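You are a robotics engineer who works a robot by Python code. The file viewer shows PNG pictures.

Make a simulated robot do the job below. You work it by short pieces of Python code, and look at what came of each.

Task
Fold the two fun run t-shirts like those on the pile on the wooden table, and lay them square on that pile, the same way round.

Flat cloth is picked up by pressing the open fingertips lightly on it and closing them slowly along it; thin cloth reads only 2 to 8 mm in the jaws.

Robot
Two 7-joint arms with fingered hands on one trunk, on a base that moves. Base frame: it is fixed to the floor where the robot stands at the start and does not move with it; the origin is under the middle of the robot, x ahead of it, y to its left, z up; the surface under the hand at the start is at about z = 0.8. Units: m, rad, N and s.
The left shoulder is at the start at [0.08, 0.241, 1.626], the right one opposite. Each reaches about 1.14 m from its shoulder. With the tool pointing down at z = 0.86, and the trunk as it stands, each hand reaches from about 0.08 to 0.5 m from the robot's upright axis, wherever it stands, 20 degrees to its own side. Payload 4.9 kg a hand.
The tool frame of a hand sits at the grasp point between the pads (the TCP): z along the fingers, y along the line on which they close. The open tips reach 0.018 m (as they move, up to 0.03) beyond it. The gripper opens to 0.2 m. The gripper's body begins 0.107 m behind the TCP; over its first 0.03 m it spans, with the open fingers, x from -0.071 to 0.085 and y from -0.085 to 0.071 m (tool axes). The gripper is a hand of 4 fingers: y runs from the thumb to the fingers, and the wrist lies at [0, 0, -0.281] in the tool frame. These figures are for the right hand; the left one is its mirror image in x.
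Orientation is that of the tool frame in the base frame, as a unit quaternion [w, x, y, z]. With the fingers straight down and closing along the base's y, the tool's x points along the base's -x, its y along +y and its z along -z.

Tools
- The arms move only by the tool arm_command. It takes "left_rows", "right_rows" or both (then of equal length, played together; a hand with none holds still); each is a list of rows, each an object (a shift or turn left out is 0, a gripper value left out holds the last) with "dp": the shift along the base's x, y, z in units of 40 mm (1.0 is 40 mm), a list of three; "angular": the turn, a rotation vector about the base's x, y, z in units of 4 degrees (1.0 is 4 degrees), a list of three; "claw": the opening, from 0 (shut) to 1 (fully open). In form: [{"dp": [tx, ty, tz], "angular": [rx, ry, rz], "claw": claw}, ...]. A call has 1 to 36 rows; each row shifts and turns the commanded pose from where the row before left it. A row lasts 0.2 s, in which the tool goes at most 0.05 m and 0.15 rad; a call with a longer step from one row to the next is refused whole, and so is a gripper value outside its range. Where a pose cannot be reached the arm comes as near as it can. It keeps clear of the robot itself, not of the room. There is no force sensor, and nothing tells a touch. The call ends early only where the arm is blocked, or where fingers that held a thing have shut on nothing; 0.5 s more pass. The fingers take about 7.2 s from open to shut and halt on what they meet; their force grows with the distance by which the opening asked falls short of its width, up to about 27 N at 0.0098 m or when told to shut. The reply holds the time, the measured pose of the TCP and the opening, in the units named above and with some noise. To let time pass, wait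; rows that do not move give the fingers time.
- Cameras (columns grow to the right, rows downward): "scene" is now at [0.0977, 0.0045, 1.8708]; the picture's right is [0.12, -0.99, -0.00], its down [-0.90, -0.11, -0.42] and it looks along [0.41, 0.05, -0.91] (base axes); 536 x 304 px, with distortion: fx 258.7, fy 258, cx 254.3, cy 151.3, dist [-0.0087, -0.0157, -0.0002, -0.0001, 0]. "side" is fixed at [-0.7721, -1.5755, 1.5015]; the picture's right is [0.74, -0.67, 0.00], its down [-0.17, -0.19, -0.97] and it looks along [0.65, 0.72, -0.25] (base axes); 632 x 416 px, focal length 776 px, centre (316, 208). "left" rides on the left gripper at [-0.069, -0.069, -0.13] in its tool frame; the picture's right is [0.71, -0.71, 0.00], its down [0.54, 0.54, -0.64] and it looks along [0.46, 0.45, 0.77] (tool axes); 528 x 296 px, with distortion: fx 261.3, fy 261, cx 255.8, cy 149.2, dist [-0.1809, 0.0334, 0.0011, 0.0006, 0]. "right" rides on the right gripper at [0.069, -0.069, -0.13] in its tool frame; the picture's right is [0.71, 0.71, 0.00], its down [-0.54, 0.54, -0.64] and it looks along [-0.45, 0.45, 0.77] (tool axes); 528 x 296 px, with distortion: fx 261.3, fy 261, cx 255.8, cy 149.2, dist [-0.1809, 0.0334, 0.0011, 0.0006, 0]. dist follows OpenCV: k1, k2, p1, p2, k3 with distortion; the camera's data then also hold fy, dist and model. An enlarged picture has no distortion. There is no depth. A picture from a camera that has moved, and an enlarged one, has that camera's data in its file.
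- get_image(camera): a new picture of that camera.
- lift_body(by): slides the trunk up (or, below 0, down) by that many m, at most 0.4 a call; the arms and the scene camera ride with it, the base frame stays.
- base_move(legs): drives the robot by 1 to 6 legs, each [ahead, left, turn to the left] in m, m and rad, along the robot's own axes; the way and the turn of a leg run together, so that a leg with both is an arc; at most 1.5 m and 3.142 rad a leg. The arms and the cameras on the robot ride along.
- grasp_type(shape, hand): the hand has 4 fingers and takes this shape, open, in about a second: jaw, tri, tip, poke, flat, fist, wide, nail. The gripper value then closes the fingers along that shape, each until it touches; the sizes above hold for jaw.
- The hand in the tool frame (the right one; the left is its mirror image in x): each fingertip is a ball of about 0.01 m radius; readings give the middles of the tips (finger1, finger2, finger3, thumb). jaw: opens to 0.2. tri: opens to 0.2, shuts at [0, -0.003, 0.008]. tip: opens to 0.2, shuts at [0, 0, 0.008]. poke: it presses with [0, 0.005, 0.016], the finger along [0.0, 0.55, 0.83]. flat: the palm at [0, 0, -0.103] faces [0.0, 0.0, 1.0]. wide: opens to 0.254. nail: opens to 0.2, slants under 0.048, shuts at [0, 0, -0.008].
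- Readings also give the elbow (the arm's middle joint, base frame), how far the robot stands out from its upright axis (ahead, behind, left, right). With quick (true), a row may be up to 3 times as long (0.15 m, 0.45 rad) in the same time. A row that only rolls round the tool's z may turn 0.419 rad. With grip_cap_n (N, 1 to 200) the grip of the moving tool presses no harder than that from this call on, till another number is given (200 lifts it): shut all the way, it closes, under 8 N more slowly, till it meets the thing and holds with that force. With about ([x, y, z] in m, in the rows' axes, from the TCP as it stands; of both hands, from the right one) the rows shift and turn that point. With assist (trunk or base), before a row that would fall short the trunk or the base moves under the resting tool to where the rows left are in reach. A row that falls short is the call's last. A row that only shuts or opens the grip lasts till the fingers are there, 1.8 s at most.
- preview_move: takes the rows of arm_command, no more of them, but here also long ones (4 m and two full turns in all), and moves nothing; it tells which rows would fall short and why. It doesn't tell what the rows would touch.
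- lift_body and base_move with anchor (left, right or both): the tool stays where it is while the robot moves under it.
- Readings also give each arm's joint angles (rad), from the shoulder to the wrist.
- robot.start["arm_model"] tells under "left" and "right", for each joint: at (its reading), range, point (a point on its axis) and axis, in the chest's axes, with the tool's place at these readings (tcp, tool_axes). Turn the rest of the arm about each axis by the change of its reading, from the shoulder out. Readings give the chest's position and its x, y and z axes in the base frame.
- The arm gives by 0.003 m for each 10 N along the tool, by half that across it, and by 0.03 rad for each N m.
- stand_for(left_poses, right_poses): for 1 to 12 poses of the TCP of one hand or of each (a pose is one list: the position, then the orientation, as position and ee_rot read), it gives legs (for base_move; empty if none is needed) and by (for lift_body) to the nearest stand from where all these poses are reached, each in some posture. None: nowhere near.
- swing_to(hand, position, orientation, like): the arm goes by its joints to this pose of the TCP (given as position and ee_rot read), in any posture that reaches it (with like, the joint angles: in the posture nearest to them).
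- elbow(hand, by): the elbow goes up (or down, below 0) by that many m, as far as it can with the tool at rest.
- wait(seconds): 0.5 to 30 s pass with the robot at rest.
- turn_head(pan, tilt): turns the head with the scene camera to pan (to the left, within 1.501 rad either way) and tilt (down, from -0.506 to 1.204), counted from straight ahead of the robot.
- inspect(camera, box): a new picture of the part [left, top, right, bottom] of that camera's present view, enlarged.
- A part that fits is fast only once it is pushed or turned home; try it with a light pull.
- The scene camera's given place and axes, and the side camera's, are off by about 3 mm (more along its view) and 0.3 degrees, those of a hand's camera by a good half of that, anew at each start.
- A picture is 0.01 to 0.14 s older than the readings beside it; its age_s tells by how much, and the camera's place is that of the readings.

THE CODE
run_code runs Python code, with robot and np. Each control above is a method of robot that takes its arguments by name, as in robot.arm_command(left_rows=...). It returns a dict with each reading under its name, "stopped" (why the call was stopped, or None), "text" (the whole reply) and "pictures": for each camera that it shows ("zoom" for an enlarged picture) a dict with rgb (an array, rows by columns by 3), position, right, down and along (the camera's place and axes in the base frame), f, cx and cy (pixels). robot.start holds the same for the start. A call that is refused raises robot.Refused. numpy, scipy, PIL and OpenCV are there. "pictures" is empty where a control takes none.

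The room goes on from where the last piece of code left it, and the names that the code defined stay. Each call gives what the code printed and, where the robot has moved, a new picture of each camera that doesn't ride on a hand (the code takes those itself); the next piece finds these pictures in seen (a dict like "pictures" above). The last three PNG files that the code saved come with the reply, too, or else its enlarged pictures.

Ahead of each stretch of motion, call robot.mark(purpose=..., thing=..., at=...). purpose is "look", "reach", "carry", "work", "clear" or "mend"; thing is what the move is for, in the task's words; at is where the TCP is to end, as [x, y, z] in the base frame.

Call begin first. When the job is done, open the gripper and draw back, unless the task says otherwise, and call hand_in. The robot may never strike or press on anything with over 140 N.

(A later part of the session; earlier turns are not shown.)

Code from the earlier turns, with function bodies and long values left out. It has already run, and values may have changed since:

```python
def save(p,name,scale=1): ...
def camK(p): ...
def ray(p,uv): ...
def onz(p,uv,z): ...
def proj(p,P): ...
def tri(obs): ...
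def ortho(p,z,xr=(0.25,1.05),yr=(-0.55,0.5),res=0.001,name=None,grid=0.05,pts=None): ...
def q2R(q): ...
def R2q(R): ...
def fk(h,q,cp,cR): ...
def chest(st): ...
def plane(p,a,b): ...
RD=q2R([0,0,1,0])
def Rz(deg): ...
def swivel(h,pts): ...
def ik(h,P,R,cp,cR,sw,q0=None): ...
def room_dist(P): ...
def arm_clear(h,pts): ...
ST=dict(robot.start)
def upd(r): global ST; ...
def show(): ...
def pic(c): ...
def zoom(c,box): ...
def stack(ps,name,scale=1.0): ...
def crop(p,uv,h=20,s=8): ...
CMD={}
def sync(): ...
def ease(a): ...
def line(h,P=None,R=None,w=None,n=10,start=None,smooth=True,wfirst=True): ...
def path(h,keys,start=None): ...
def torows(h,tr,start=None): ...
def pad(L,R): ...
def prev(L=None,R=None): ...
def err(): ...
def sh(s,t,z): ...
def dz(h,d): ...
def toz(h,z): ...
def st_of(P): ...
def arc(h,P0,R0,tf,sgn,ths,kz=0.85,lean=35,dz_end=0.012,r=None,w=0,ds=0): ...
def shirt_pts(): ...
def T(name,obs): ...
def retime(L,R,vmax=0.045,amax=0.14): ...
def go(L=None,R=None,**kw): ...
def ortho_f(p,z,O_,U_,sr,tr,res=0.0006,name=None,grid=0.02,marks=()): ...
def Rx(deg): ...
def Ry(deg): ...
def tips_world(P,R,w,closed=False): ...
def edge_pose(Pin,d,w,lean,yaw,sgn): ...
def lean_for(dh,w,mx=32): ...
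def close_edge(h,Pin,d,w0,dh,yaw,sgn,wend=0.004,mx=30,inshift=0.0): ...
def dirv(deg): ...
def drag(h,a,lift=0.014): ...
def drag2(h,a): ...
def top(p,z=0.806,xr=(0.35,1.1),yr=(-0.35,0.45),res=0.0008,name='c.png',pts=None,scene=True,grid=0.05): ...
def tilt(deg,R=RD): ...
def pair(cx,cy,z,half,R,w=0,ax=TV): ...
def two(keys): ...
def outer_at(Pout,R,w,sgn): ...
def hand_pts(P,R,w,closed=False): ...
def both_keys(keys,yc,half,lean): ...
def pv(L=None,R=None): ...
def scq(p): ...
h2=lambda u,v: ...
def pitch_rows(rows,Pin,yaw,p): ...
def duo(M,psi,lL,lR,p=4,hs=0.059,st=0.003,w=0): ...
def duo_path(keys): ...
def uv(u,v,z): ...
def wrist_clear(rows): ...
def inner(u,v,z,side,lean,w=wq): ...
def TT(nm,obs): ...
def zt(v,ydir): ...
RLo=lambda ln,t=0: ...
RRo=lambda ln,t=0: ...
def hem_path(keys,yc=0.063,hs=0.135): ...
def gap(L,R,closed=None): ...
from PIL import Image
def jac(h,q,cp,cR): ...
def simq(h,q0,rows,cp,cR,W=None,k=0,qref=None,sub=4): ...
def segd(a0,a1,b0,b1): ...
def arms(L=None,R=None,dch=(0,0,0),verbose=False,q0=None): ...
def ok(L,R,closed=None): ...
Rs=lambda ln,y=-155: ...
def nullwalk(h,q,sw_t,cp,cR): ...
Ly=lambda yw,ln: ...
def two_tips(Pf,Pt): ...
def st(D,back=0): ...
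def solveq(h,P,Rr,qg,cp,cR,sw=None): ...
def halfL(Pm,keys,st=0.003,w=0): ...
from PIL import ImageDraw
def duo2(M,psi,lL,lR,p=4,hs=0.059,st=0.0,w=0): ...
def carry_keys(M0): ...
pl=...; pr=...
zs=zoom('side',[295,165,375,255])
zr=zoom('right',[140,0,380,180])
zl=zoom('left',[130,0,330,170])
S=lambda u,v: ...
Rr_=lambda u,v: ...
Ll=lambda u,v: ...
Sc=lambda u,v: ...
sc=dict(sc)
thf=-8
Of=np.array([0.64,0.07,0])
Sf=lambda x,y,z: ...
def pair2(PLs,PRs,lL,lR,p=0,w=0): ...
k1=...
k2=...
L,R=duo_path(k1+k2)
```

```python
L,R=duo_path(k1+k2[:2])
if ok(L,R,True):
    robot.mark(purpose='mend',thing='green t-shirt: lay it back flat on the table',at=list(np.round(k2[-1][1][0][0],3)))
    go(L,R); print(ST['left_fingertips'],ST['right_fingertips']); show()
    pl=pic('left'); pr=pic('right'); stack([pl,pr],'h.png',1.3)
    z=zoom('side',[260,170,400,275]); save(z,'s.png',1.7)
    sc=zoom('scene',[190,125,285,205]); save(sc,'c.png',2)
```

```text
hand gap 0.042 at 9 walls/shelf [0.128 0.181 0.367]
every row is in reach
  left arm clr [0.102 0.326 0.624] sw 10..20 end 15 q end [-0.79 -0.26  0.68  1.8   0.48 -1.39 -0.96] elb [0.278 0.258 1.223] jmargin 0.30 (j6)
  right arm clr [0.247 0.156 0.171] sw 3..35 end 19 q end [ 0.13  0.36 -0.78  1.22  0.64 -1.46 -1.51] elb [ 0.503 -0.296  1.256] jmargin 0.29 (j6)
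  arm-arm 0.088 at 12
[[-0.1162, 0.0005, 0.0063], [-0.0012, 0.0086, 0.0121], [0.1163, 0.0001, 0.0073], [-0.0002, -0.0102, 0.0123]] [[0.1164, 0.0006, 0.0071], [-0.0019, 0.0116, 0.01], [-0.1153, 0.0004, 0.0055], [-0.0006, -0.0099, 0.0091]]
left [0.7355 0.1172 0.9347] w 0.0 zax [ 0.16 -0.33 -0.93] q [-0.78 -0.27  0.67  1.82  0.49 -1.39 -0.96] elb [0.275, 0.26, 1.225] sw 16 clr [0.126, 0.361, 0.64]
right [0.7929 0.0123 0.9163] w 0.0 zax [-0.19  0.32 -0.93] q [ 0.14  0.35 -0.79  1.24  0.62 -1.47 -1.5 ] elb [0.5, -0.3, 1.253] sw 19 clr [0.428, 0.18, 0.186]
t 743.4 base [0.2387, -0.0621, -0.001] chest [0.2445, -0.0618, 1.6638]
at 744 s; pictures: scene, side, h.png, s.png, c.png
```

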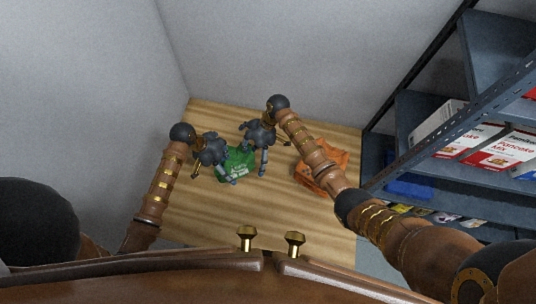

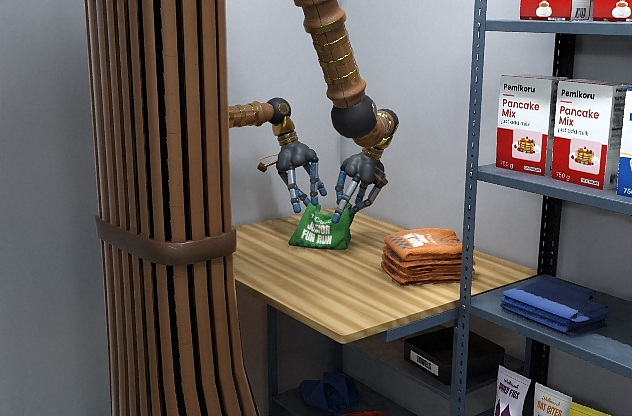

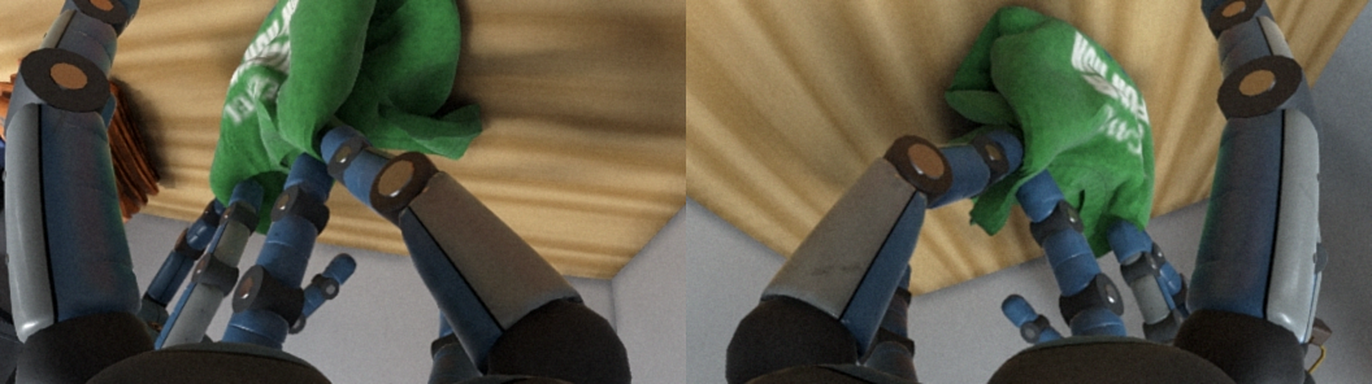

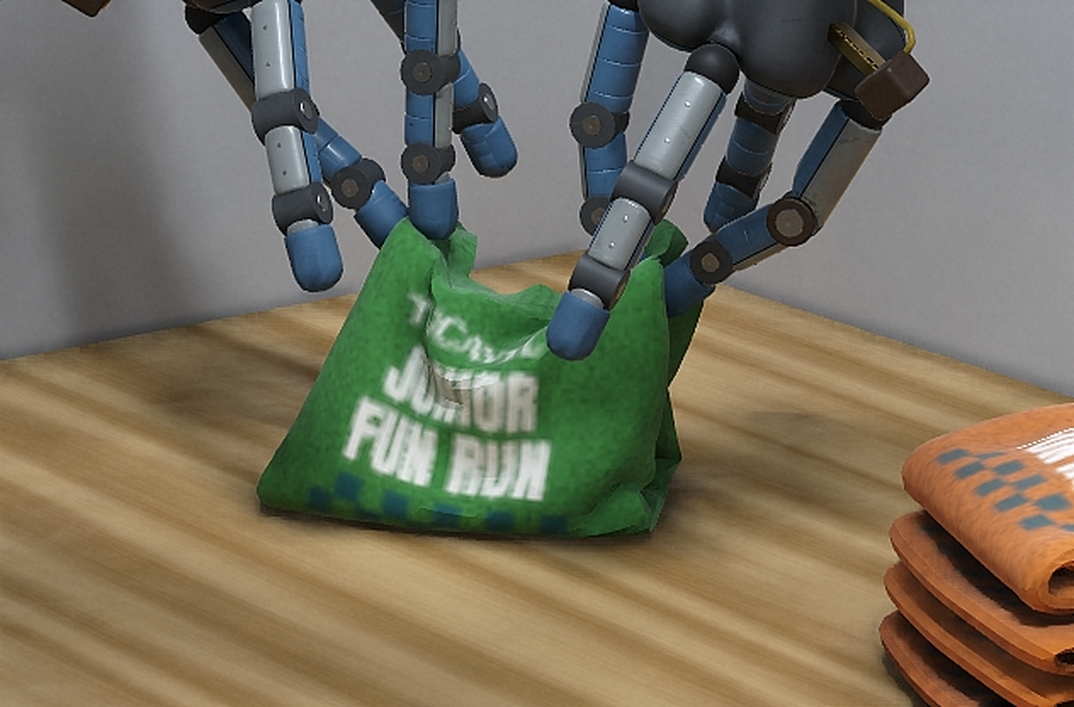

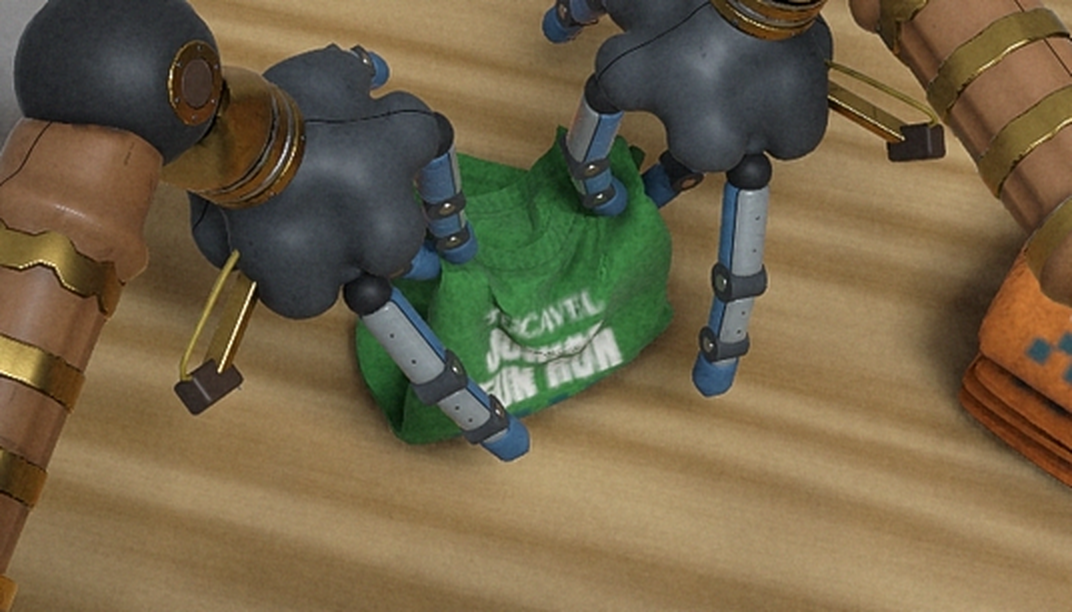

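```python
top(pl,0.812,xr=(0.62,0.90),yr=(-0.04,0.26),res=0.00035,name='a.png',scene=False,grid=0.02)
zl=zoom('left',[150,0,400,160]); save(zl,'h.png',2)
zr=zoom('right',[170,0,380,180]); save(zr,'c.png',2)
```

```text
at 744 s; pictures: a.png, h.png, c.png
```

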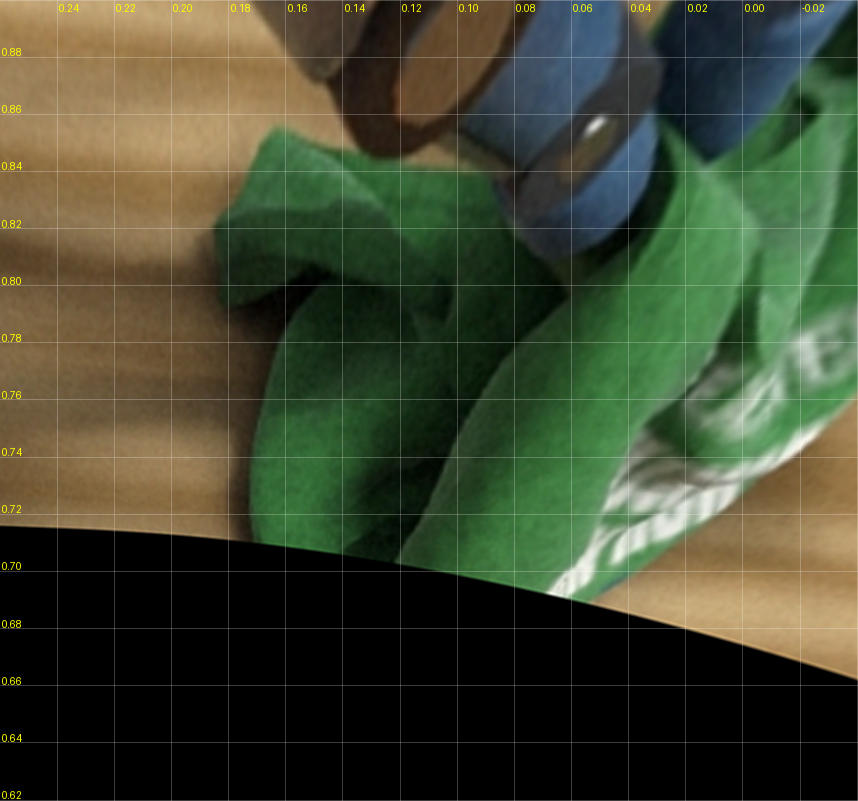

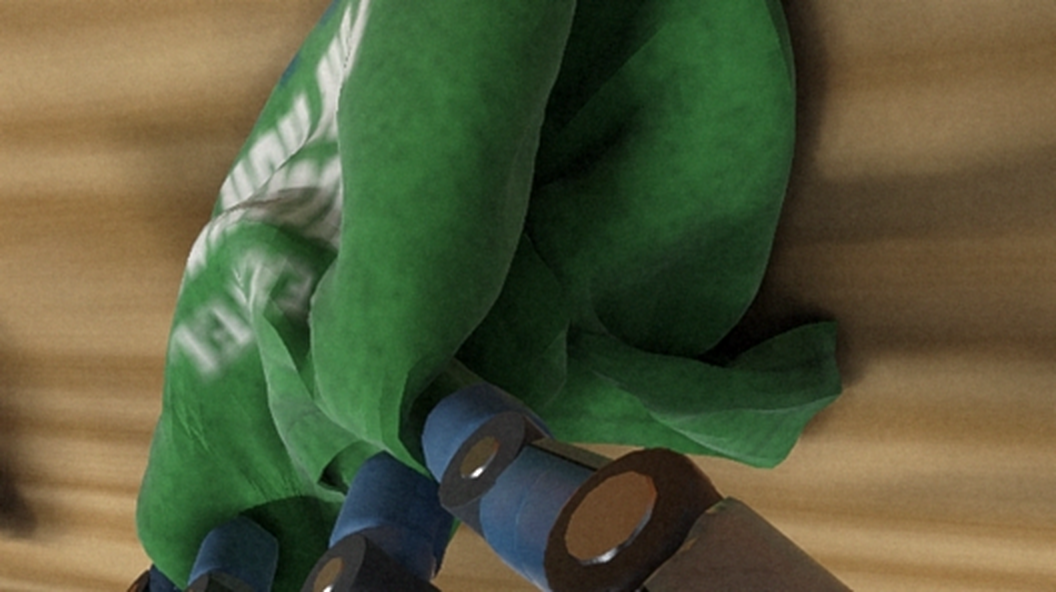

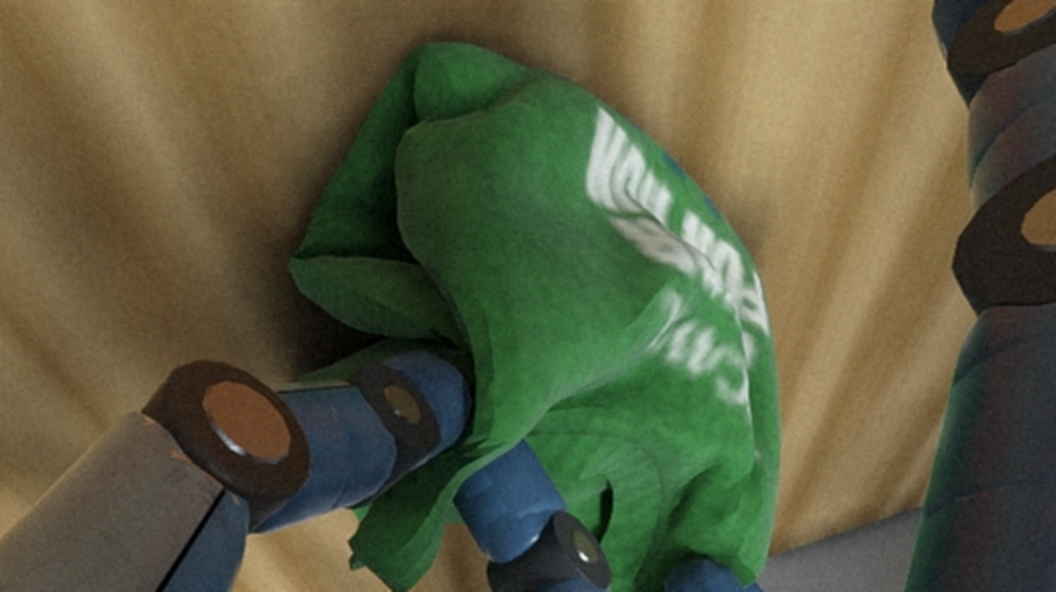

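```python
def pairB(A,B,lL,lR,p=0,w=0):
    A=np.array(A,float);B=np.array(B,float); yw=np.degrees(np.arctan2(A[1]-B[1],A[0]-B[0]))-90; Q=Rz(yw)
    return (A,Q*Ry(p)*Rz(-180)*RD*Rx(-lL),w),(B,Q*Ry(p)*RD*Rx(-lR),w)
L,R=duo_path([(6,pairB([0.785,0.166,0.915],[0.845,0.058,0.888],20,22,2)),(11,pairB([0.812,0.185,0.882],[0.874,0.074,0.841],20,25,3))])
if ok(L,R,True):
    go(L,R); print(ST['left_fingertips'],ST['right_fingertips']); show()
    pl=pic('left'); pr=pic('right'); 
    Image.fromarray(np.vstack([pl['rgb'],pr['rgb']])).resize((1056,1184),Image.LANCZOS).save('h.png')
    z=zoom('side',[260,180,400,275]); save(z,'s.png',1.7)
    sc=zoom('scene',[185,115,280,200]); save(sc,'c.png',2)
```

```text
hand gap 0.054 at 0 walls/shelf [0.132 0.106 0.412]
right hand would fall short: row 9, 10, 11 (row 9: the arm is stretched; short by 0.007 m and 0.0 rad; the last pose is in reach with the trunk moved by -0.15 m; with ass
  left arm clr [0.084 0.275 0.642] sw -5..15 end -5 q end [-0.68  0.07  0.95  1.45  0.3  -1.46 -1.35] elb [0.382 0.172 1.219] jmargin 0.53 (j6)
  right arm clr [ 0.371 -0.006  0.046] sw -137..81 end 81 q end [-18.58  27.17  42.77   7.03  13.15   3.7   -1.58] elb [ 0.706 -0.369  1.879] jmargin -43.29 (j1)
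  arm-arm 0.105 at 0
at 744 s; pictures: scene, side
```

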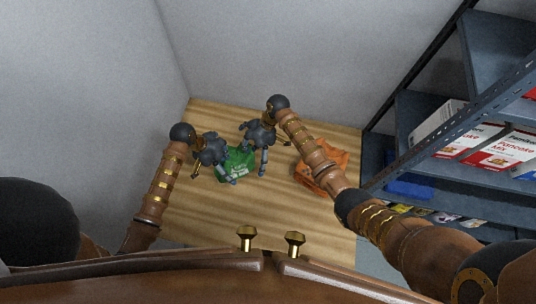

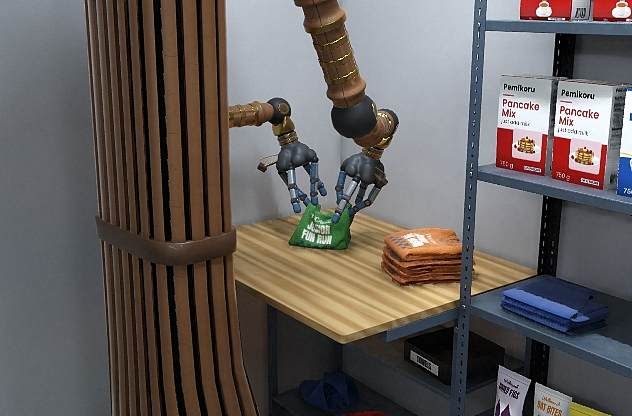

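```python
def pairC(A,B,yL,yR,lL,lR,pL=0,pR=0,w=0):
    return (np.array(A,float),Rz(yL)*Ry(pL)*Rz(-180)*RD*Rx(-lL),w),(np.array(B,float),Rz(yR)*Ry(pR)*RD*Rx(-lR),w)
L,R=duo_path([(6,pairC([0.785,0.166,0.915],[0.843,0.056,0.888],27,22,23,15,2,0)),(11,pairC([0.812,0.183,0.882],[0.871,0.070,0.843],25,17,24,10,3,-1))])
if ok(L,R,True):
    go(L,R); print(ST['left_fingertips'],ST['right_fingertips']); show()
    pl=pic('left'); pr=pic('right'); 
    Image.fromarray(np.vstack([pl['rgb'],pr['rgb']])).resize((1056,1184),Image.LANCZOS).save('h.png')
    z=zoom('side',[260,180,400,275]); save(z,'s.png',1.7)
    sc=zoom('scene',[185,115,280,200]); save(sc,'c.png',2)
```

```text
hand gap 0.047 at 10 walls/shelf [0.126 0.096 0.412]
every row is in reach
  left arm clr [0.068 0.277 0.643] sw -6..15 end -6 q end [-0.66  0.08  0.98  1.42  0.35 -1.48 -1.48] elb [0.388 0.171 1.22 ] jmargin 0.53 (j6)
  right arm clr [0.328 0.149 0.178] sw 19..33 end 33 q end [-0.28  0.65 -0.75  0.58  0.65 -1.06 -1.25] elb [ 0.594 -0.195  1.327] jmargin 0.55 (j4)
  arm-arm 0.090 at 10
[[-0.1162, 0.0005, 0.0063], [-0.0012, 0.0086, 0.0121], [0.1163, 0.0001, 0.0073], [-0.0002, -0.0102, 0.0123]] [[0.1164, 0.0006, 0.0071], [-0.0008, 0.0122, 0.0104], [-0.1153, 0.0004, 0.0055], [-0.0004, -0.0109, 0.0101]]
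left [0.812  0.1831 0.8821] w 0.0 zax [ 0.13 -0.38 -0.91] q [-0.65  0.06  0.96  1.44  0.37 -1.48 -1.46] elb [0.382, 0.173, 1.219] sw -5 clr [0.068, 0.282, 0.651]
right [0.8716 0.0695 0.8424] w 0.0 zax [-0.04  0.17 -0.99] q [-0.26  0.63 -0.75  0.63  0.63 -1.08 -1.24] elb [0.591, -0.203, 1.321] sw 32 clr [0.326, 0.153, 0.224]
t 746.2 base [0.2387, -0.0621, -0.001] chest [0.2455, -0.0612, 1.6638]
at 746 s; pictures: scene, side, h.png, s.png, c.png
```

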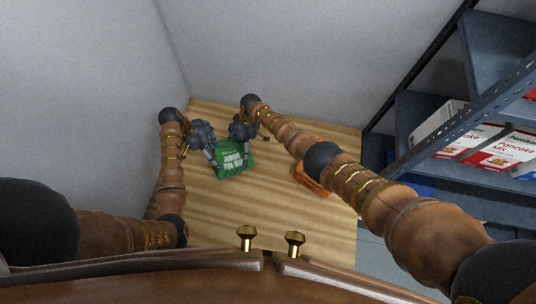

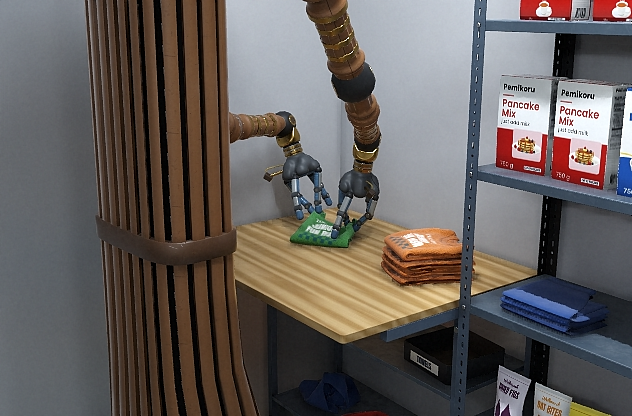

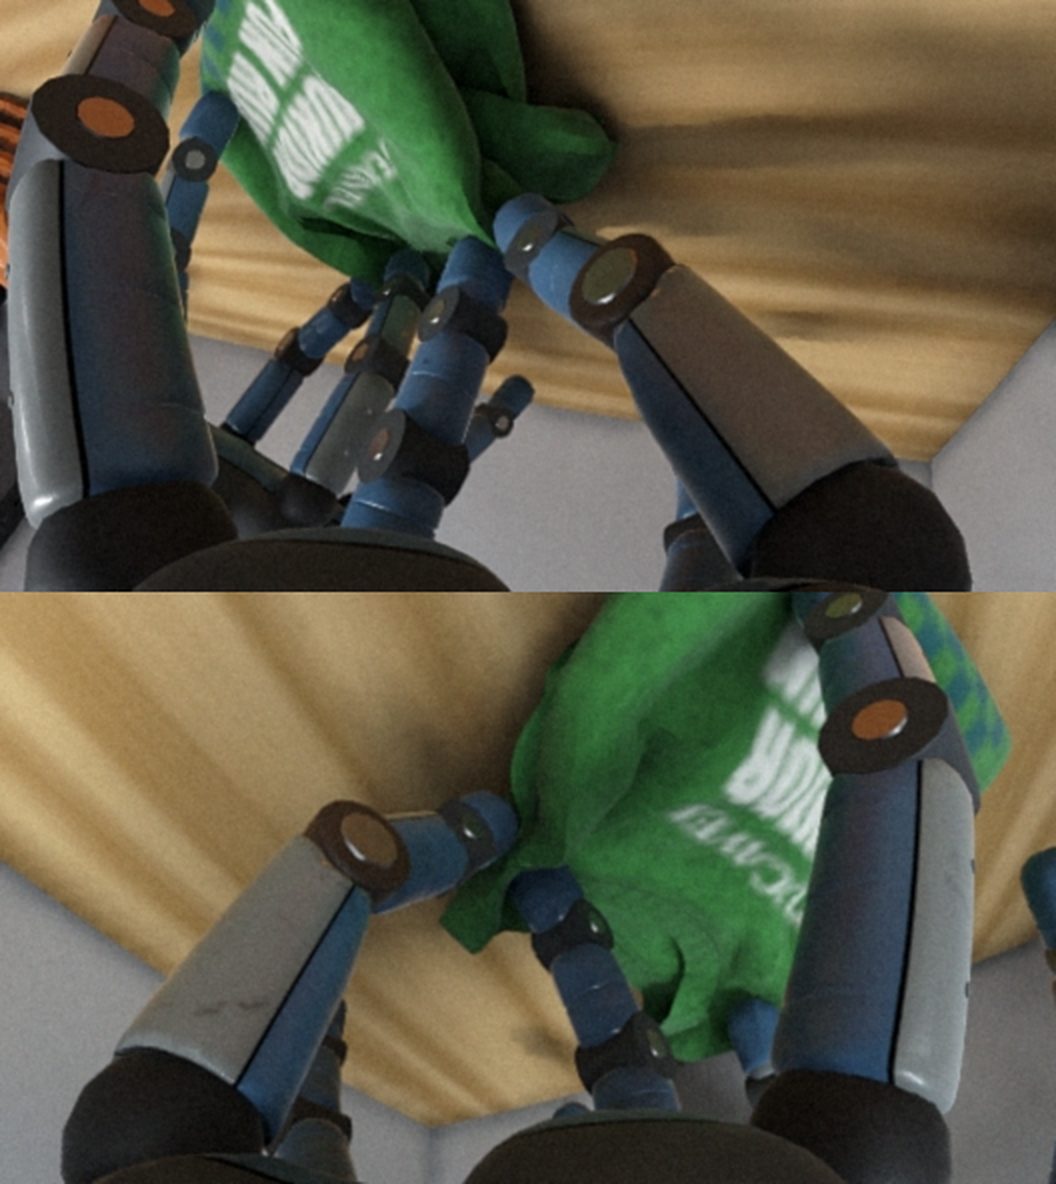

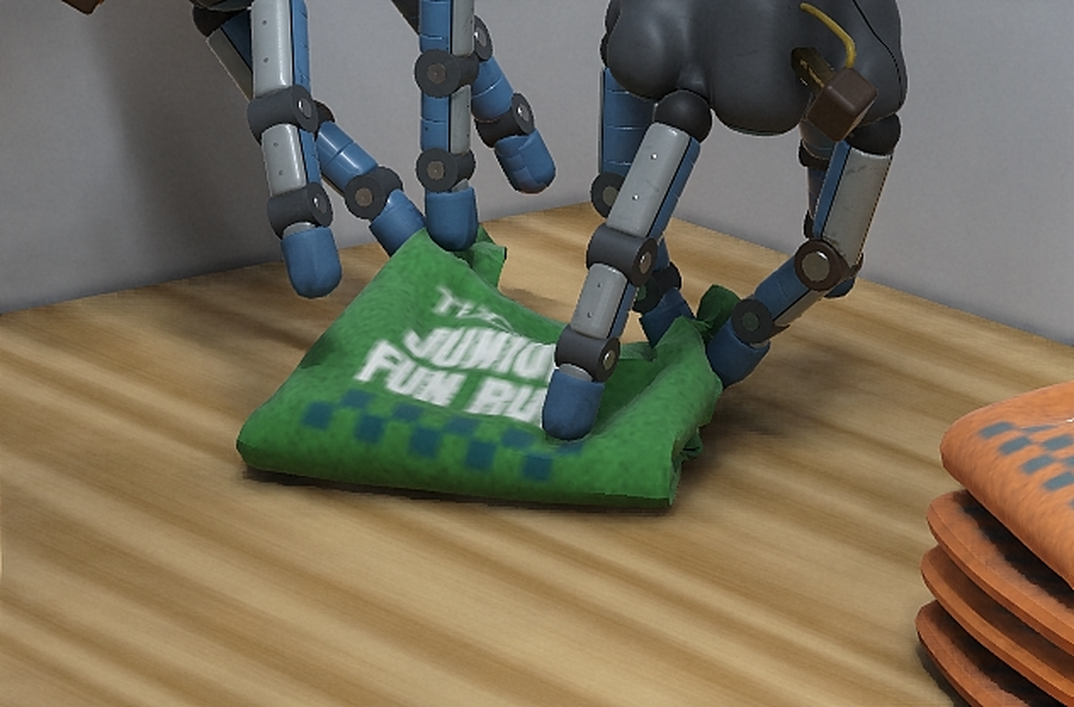

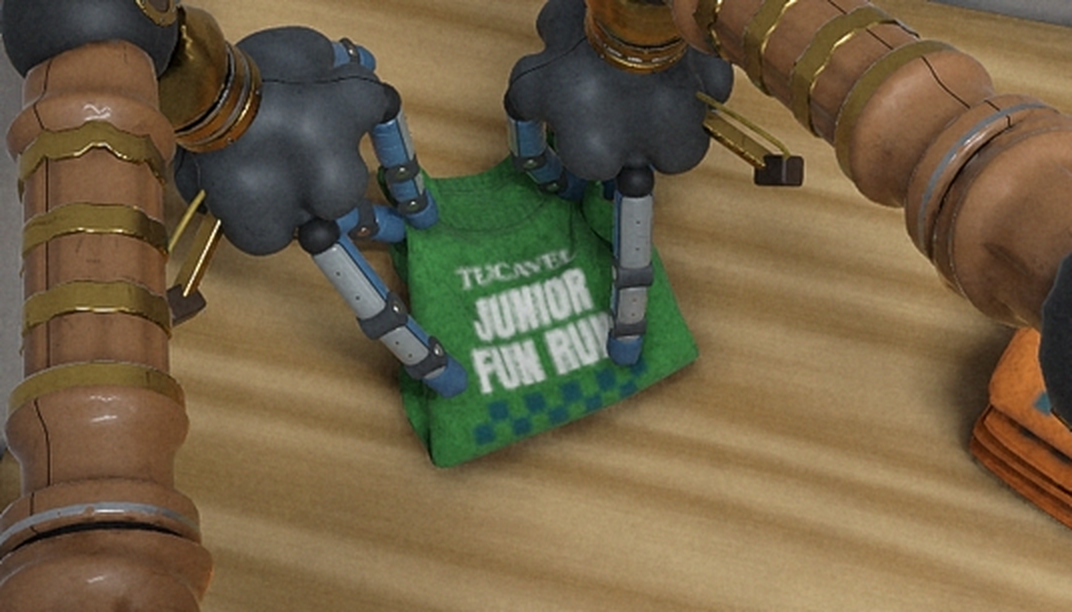

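```python
PR,RR_,_=CMD['right']
Pin=tips_world(PR,RR_,0.002)[2]; print(Pin)
R=[]
for i in range(1,8):
    w=min(0.036,0.002+0.0055*i); P,Rr=edge_pose(Pin+[0,0,-0.0006*i],None,w,10-0.6*i,17,-1); R.append([P,Rr,0.036])
R+=line('right',R[-1][0]+[-0.002,-0.004,0.04],Rz(20)*RD*Rx(-6),0.036,n=4,start=R[-1])
L=line('left',CMD['left'][0]+[0,0.002,-0.012],None,0,n=6)
if ok(L,R,None):
    robot.mark(purpose='mend',thing='green t-shirt: take the right shoulder alone',at=list(np.round(R[-1][0],3)))
    go(L,R); show()
    pr=pic('right'); save(pr,'h.png',2)
    z=zoom('side',[310,205,390,260]); save(z,'s.png',1.7)
    top(pr,0.822,xr=(0.74,0.96),yr=(-0.04,0.18),res=0.0003,name='a.png',scene=False,grid=0.01)
```

```text
[0.86752622 0.08171848 0.83703258]
hand gap 0.045 at 0 walls/shelf [0.124 0.06  0.469]
every row is in reach
  left arm clr [0.066 0.277 0.642] sw -7..-6 end -7 q end [-0.63  0.09  0.97  1.39  0.35 -1.45 -1.5 ] elb [0.391 0.17  1.22 ] jmargin 0.53 (j6)
  right arm clr [0.322 0.145 0.204] sw 32..35 end 32 q end [-0.18  0.61 -0.8   0.79  0.55 -1.23 -1.21] elb [ 0.588 -0.223  1.314] jmargin 0.49 (j4)
  arm-arm 0.092 at 0
left [0.8116 0.1841 0.8703] w 0.0 zax [ 0.13 -0.38 -0.91] q [-0.64  0.07  0.96  1.41  0.36 -1.45 -1.48] elb [0.385, 0.172, 1.219] sw -5 clr [0.067, 0.282, 0.648]
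right [0.8742 0.0501 0.8773] w 0.0365 zax [-0.04  0.1  -0.99] q [-0.16  0.6  -0.84  0.82  0.56 -1.24 -1.19] elb [0.588, -0.231, 1.312] sw 33 clr [0.325, 0.152, 0.2]
t 749.7 base [0.2387, -0.0621, -0.001] chest [0.2459, -0.0613, 1.6636]
at 750 s; pictures: scene, side, h.png, s.png, a.png
```

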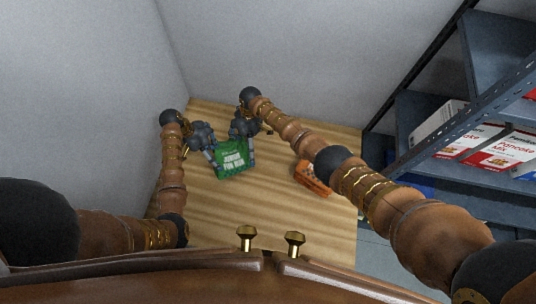

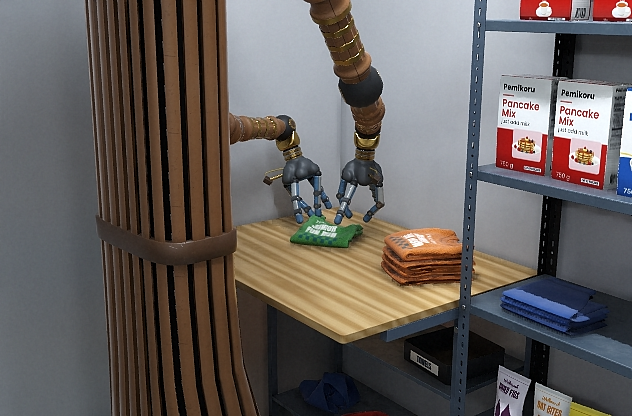

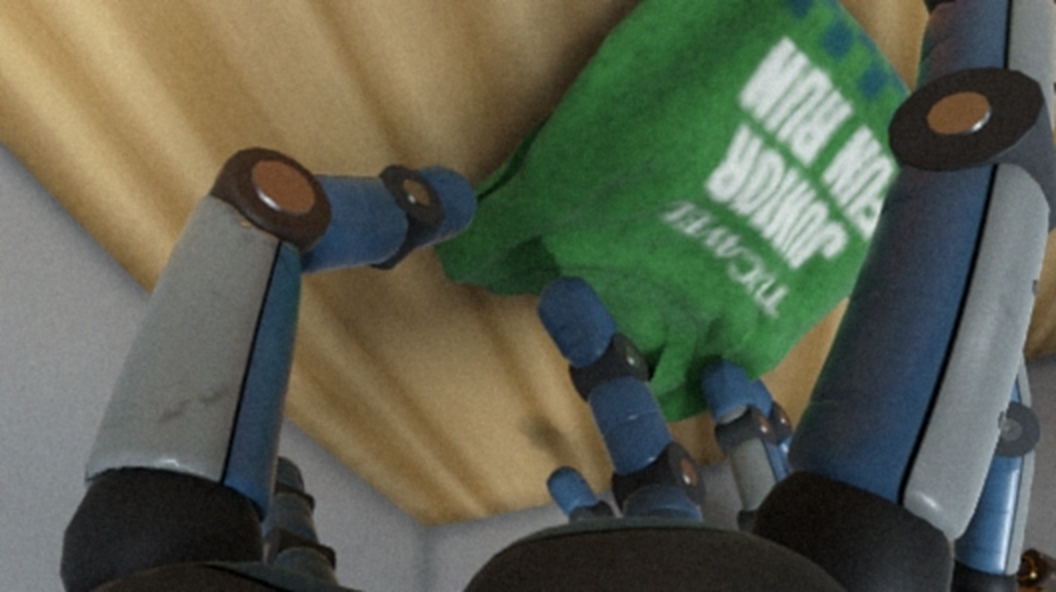

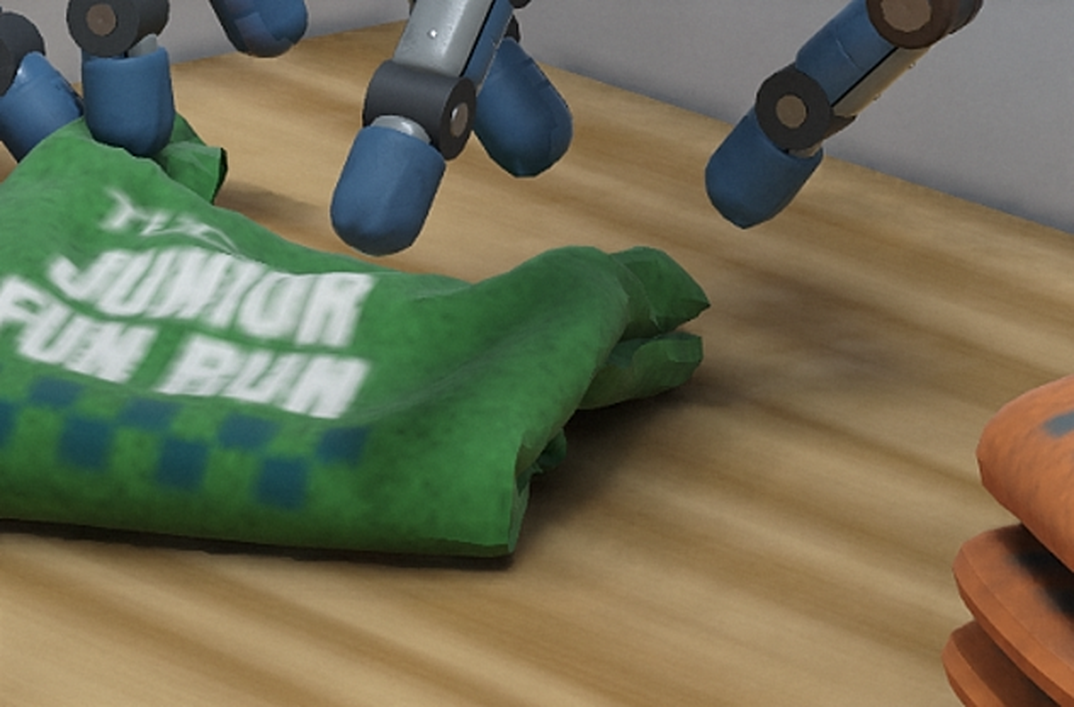

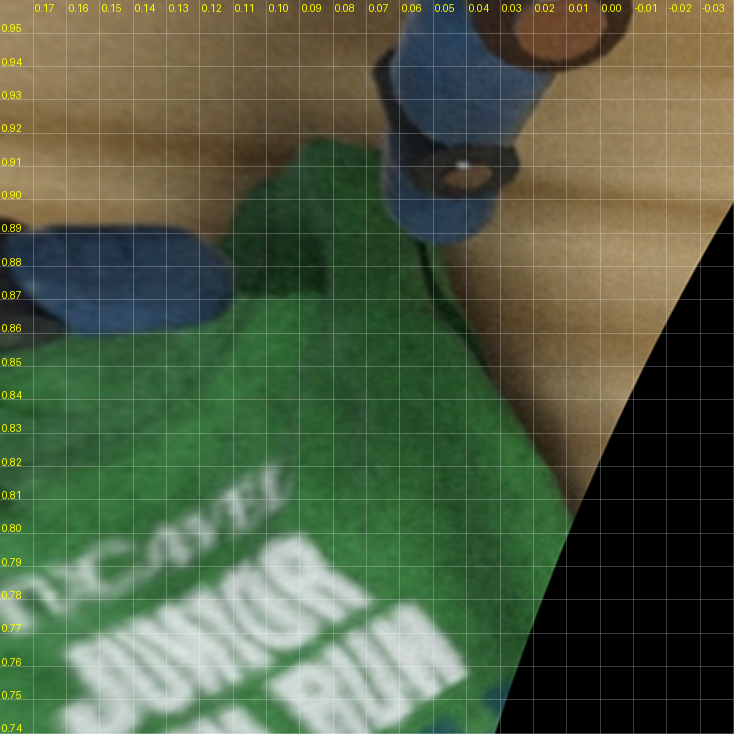

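```python
im=Image.fromarray(z['rgb']).resize((1074,707),Image.LANCZOS); dr=ImageDraw.Draw(im)
for (x,y),c in(((0.862,0.048),'red'),((0.855,0.068),'yellow'),((0.91,0.062),'cyan')):
    for zz in np.arange(0.80,0.861,0.01):
        u,v=proj(z,[x,y,zz])[0]*1.7; dr.ellipse([u-2,v-2,u+2,v+2],fill=c); dr.text((u+4,v-5),'%.2f'%zz,fill=c)
im.save('s.png')
sc=zoom('scene',[205,125,265,185]); top(sc,0.83,xr=(0.64,0.94),yr=(-0.04,0.26),res=0.0004,name='c.png',grid=0.02)
```

```text
at 750 s; pictures: s.png, c.png
```

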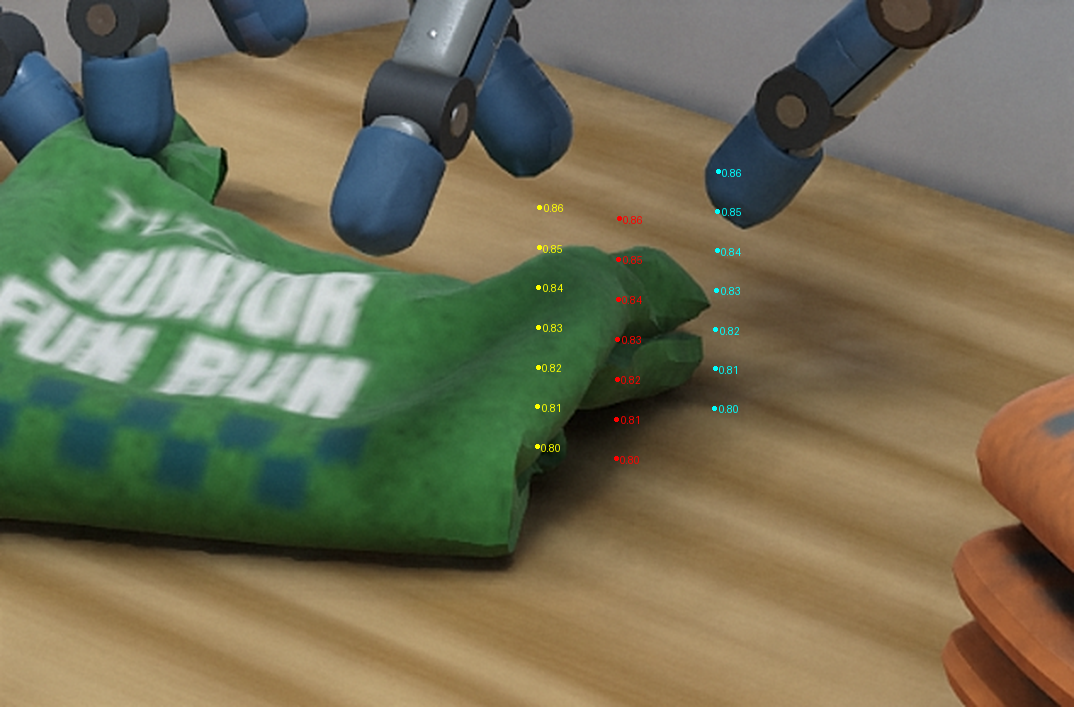

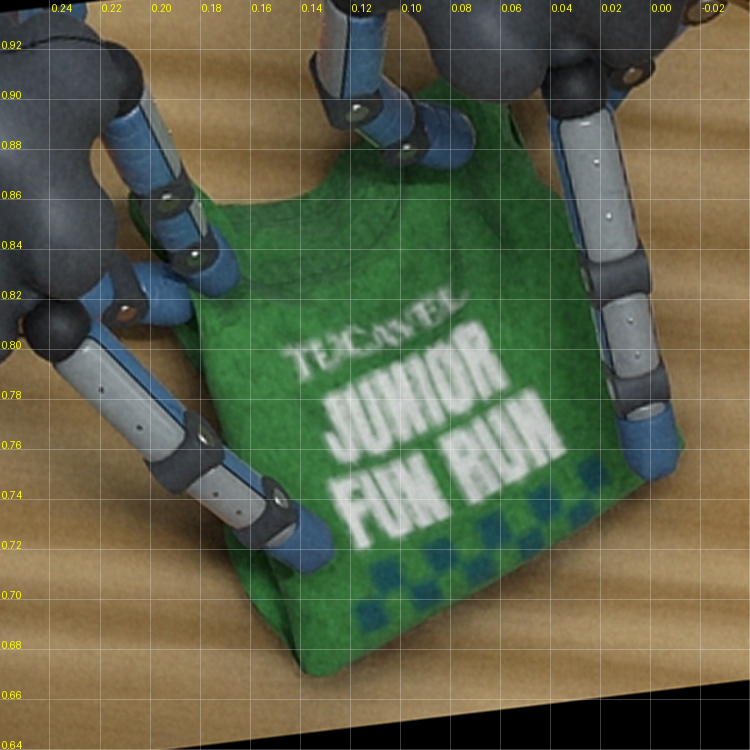

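```python
eo=np.array([0.45,-0.893,0]); Cn=np.array([0.857,0.060,0.8355]); wR=0.0365
pose=lambda w: two_tips(Cn-eo*(w/2+0.01)+[0,0,-0.0015],Cn+eo*(w/2+0.01)+[0,0,0.0005])
p0=pose(wR); print(tips_world(*p0).round(4), p0[1].apply([0,0,1]).round(2))
Rq=Rz(26.7)*RD*Rx(-1); Pq=Cn+[0,0,0.008]
RA=path('right',[(3,Pq+[0.002,-0.002,0.022],Rq,wR),(6,Pq,Rq,wR)])
RC=[[Pq,Rq,0]]*12
RU=line('right',Pq+[-0.012,-0.008,0.04],Rz(27)*RD*Rx(-10),0,n=5,start=RC[-1])
L1=line('left',None,Rz(25)*Ry(3)*Rz(-180)*RD*Rx(-26),0,n=3)
L=L1+[L1[-1]]*15+line('left',CMD['left'][0]+[-0.014,-0.008,0.02],None,0,n=5,start=L1[-1]); R=RA+RC+RU
gap(L[:6],RA,False)
if ok(L,R,True):
    go(L,R); show(); print(ST['left_fingertips'],ST['right_fingertips'])
    pr=pic('right'); save(pr,'h.png',2)
    z=zoom('side',[280,190,390,262]); save(z,'s.png',1.7)
```

```text
[[ 0.7263 -0.005   0.856 ]
 [ 0.987   0.1264  0.856 ]
 [ 0.8443  0.0852  0.834 ]
 [ 0.8697  0.0348  0.836 ]] [ 0.02 -0.03 -1.  ]
hand gap 0.037 at 5 walls/shelf [0.122 0.07  0.462]
hand gap 0.037 at 5 walls/shelf [0.122 0.098 0.467]
every row is in reach
  left arm clr [0.058 0.279 0.643] sw -7..-1 end -1 q end [-0.68  0.01  0.94  1.49  0.45 -1.47 -1.43] elb [0.364 0.189 1.216] jmargin 0.54 (j6)
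  right arm clr [0.296 0.152 0.187] sw 30..37 end 30 q end [-0.09  0.55 -0.85  0.93  0.59 -1.28 -1.33] elb [ 0.571 -0.248  1.296] jmargin 0.60 (j4)
  arm-arm 0.077 at 6
left [0.7979 0.1767 0.8902] w 0.0 zax [ 0.14 -0.42 -0.9 ] q [-0.67 -0.    0.93  1.5   0.46 -1.47 -1.42] elb [0.359, 0.189, 1.217] sw -0 clr [0.067, 0.3, 0.67]
right [0.8458 0.0511 0.8829] w 0.0 zax [-0.07  0.15 -0.99] q [-0.09  0.53 -0.85  0.95  0.57 -1.29 -1.32] elb [0.566, -0.252, 1.292] sw 29 clr [0.341, 0.168, 0.188]
t 756.9 base [0.2387, -0.0621, -0.001] chest [0.2453, -0.0615, 1.6636]
[[-0.1162, 0.0005, 0.0063], [-0.0012, 0.0086, 0.0121], [0.1163, 0.0001, 0.0073], [-0.0002, -0.0102, 0.0123]] [[0.1163, -0.0005, 0.0056], [0.0002, 0.007, 0.0119], [-0.1153, 0.0005, 0.0061], [0.0002, -0.0115, 0.0113]]
at 758 s; pictures: scene, side, h.png, s.png
```

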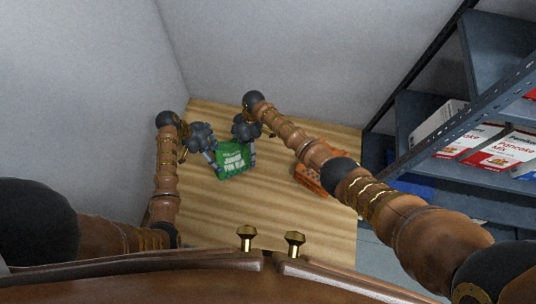

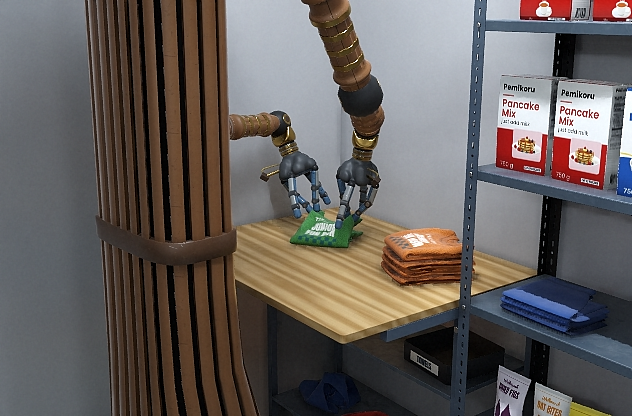

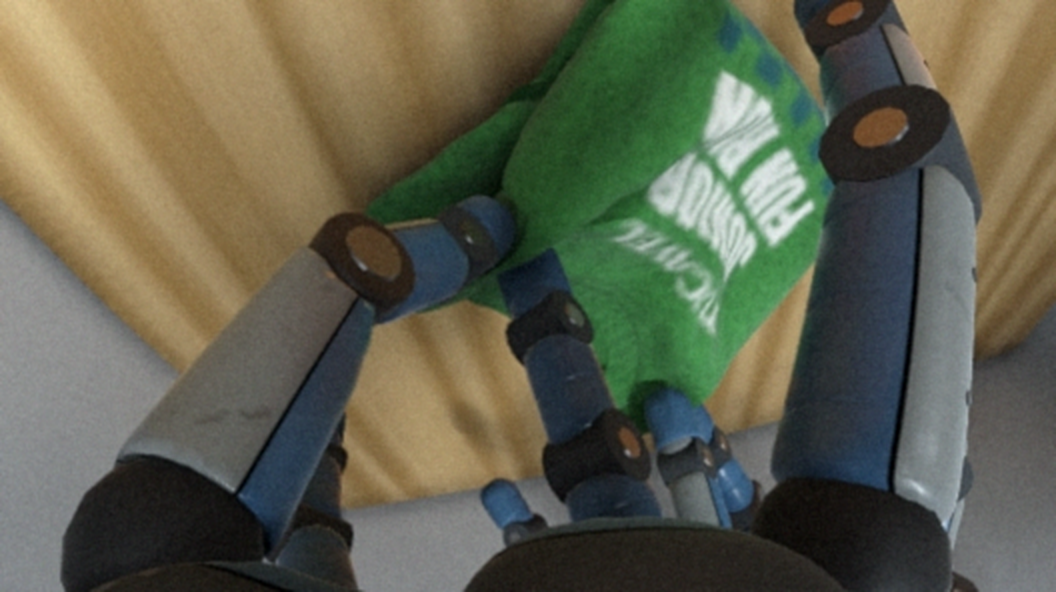

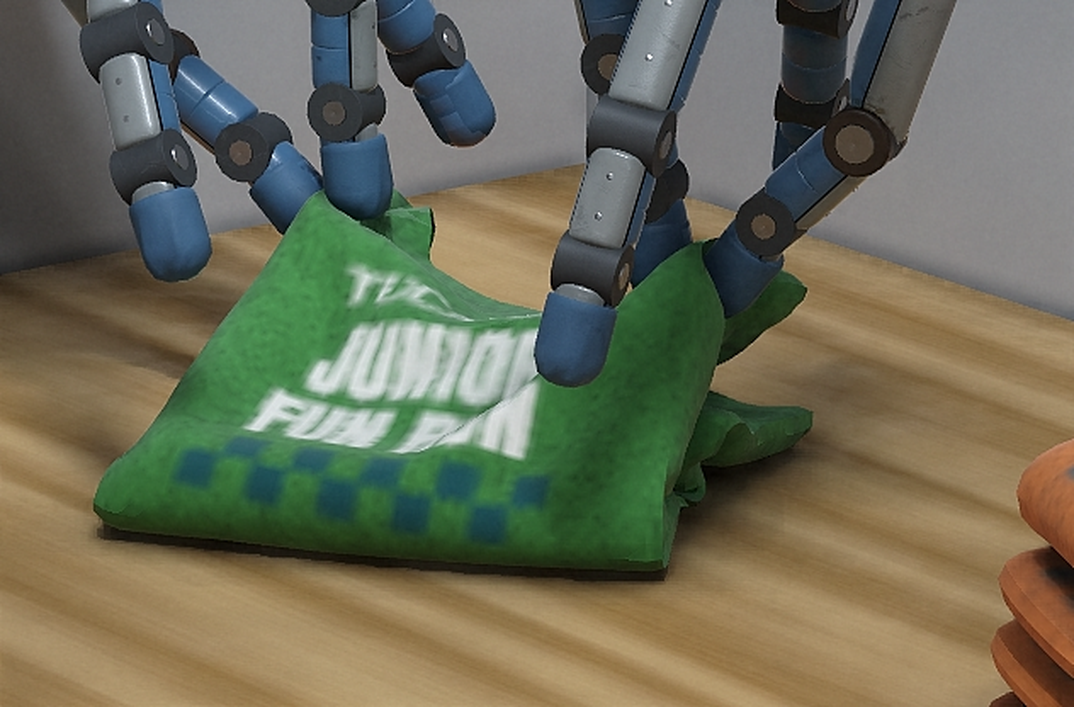

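```python
Fc=np.array([0.7155,0.058,0]); h30=np.array([np.cos(np.radians(29)),np.sin(np.radians(29)),0])
Ms=lambda s,z: Fc+h30*s+[0,0,z]
keys=[(5,duo2(Ms(0.055,0.944),25,20,15,0,0.065)),(9,duo2(Ms(-0.015,0.962),26,16,20,0,0.065)),(13,duo2(Ms(-0.09,0.932),25,14,22,-3,0.065)),(17,duo2(Ms(-0.145,0.878),22,14,22,-6,0.065)),(24,duo2([0.505,-0.018,0.866],13,14,22,-6,0.065))]
L,R=duo_path(keys)
if ok(L,R,True):
    robot.mark(purpose='mend',thing='green t-shirt: open the half fold again',at=list(np.round(L[-1][0],3)))
    go(L,R); show(); print(ST['left_fingertips'],ST['right_fingertips'])
    pl=pic('left'); pr=pic('right'); stack([pl,pr],'h.png',1.3)
    z=zoom('side',[230,195,385,285]); save(z,'s.png',1.7)
    top(zoom('scene',[170,115,295,245]),0.812,xr=(0.46,0.92),yr=(-0.12,0.30),res=0.0005,name='c.png',grid=0.02)
```

```text
hand gap 0.053 at 5 walls/shelf [0.134 0.133 0.304]
every row is in reach
  left arm clr [0.032 0.299 0.55 ] sw 1..20 end 14 q end [-0.85 -0.67  0.11  1.96  0.13 -1.04 -0.63] elb [0.162 0.367 1.286] jmargin 0.49 (j2)
  right arm clr [0.346 0.164 0.178] sw -36..29 end -36 q end [ 0.44 -0.59 -0.43  1.85  0.17 -1.32 -1.94] elb [ 0.129 -0.193  1.272] jmargin 0.36 (j6)
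  arm-arm 0.094 at 4
at 760 s; pictures: scene, side
```

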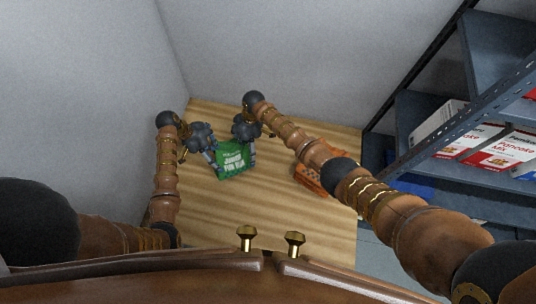

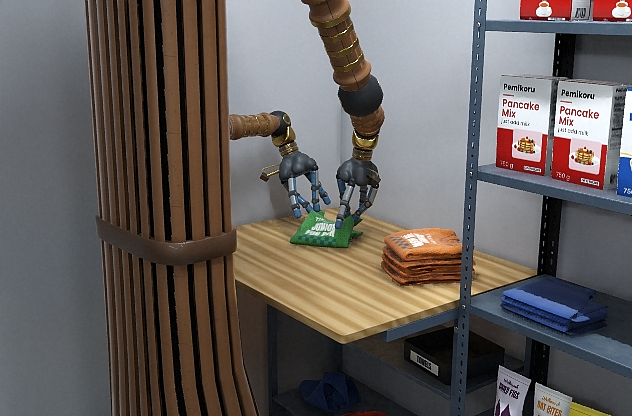

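```python
keys=[(5,duo2(Ms(0.055,0.944),23,20,15,1,0.065)),(9,duo2(Ms(-0.015,0.962),20,18,18,2,0.065)),(13,duo2(Ms(-0.09,0.932),18,18,18,3,0.065)),(17,duo2(Ms(-0.145,0.880),16,18,18,3,0.065)),(23,duo2([0.522,-0.016,0.868],11,19,17,3,0.065))]
L,R=duo_path(keys)
if ok(L,R,True):
    robot.mark(purpose='mend',thing='green t-shirt: open the half fold again',at=list(np.round(L[-1][0],3)))
    go(L,R); show(); print(ST['left_fingertips'],ST['right_fingertips'])
    pl=pic('left'); pr=pic('right'); stack([pl,pr],'h.png',1.3)
    z=zoom('side',[230,195,385,285]); save(z,'s.png',1.7)
    top(zoom('scene',[170,115,295,245]),0.812,xr=(0.46,0.92),yr=(-0.12,0.30),res=0.0005,name='c.png',grid=0.02)
```

```text
hand gap 0.053 at 5 walls/shelf [0.134 0.133 0.309]
every row is in reach
  left arm clr [0.049 0.299 0.575] sw 0..24 end 24 q end [-0.81 -0.6   0.24  1.91  0.44 -1.15 -0.89] elb [0.175 0.348 1.272] jmargin 0.48 (j6)
  right arm clr [0.346 0.164 0.179] sw -28..29 end -28 q end [ 0.39 -0.47 -0.52  1.8   0.07 -1.47 -1.67] elb [ 0.169 -0.217  1.249] jmargin 0.33 (j6)
  arm-arm 0.094 at 4
left [0.5091 0.0476 0.8686] w 0.0 zax [ 0.01 -0.33 -0.94] q [-0.84 -0.61  0.25  1.92  0.44 -1.14 -0.87] elb [0.178, 0.352, 1.275] sw 25 clr [0.043, 0.538, 0.592]
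right [ 0.5349 -0.08    0.8684] w 0.0 zax [-0.1   0.28 -0.96] q [ 0.11 -0.41 -0.39  1.8   0.14 -1.45 -1.53] elb [0.177, -0.273, 1.239] sw -18 clr [0.533, 0.455, 0.291]
t 768.1 base [0.2387, -0.0621, -0.001] chest [0.2408, -0.0618, 1.6634]
[[-0.1162, 0.0005, 0.0063], [-0.0005, 0.0079, 0.0122], [0.1163, 0.0001, 0.0073], [-0.0002, -0.0102, 0.0123]] [[0.1163, -0.0005, 0.0056], [0.0002, 0.007, 0.0119], [-0.1153, 0.0005, 0.0061], [0.0002, -0.0115, 0.0113]]
at 769 s; pictures: scene, side, h.png, s.png, c.png
```

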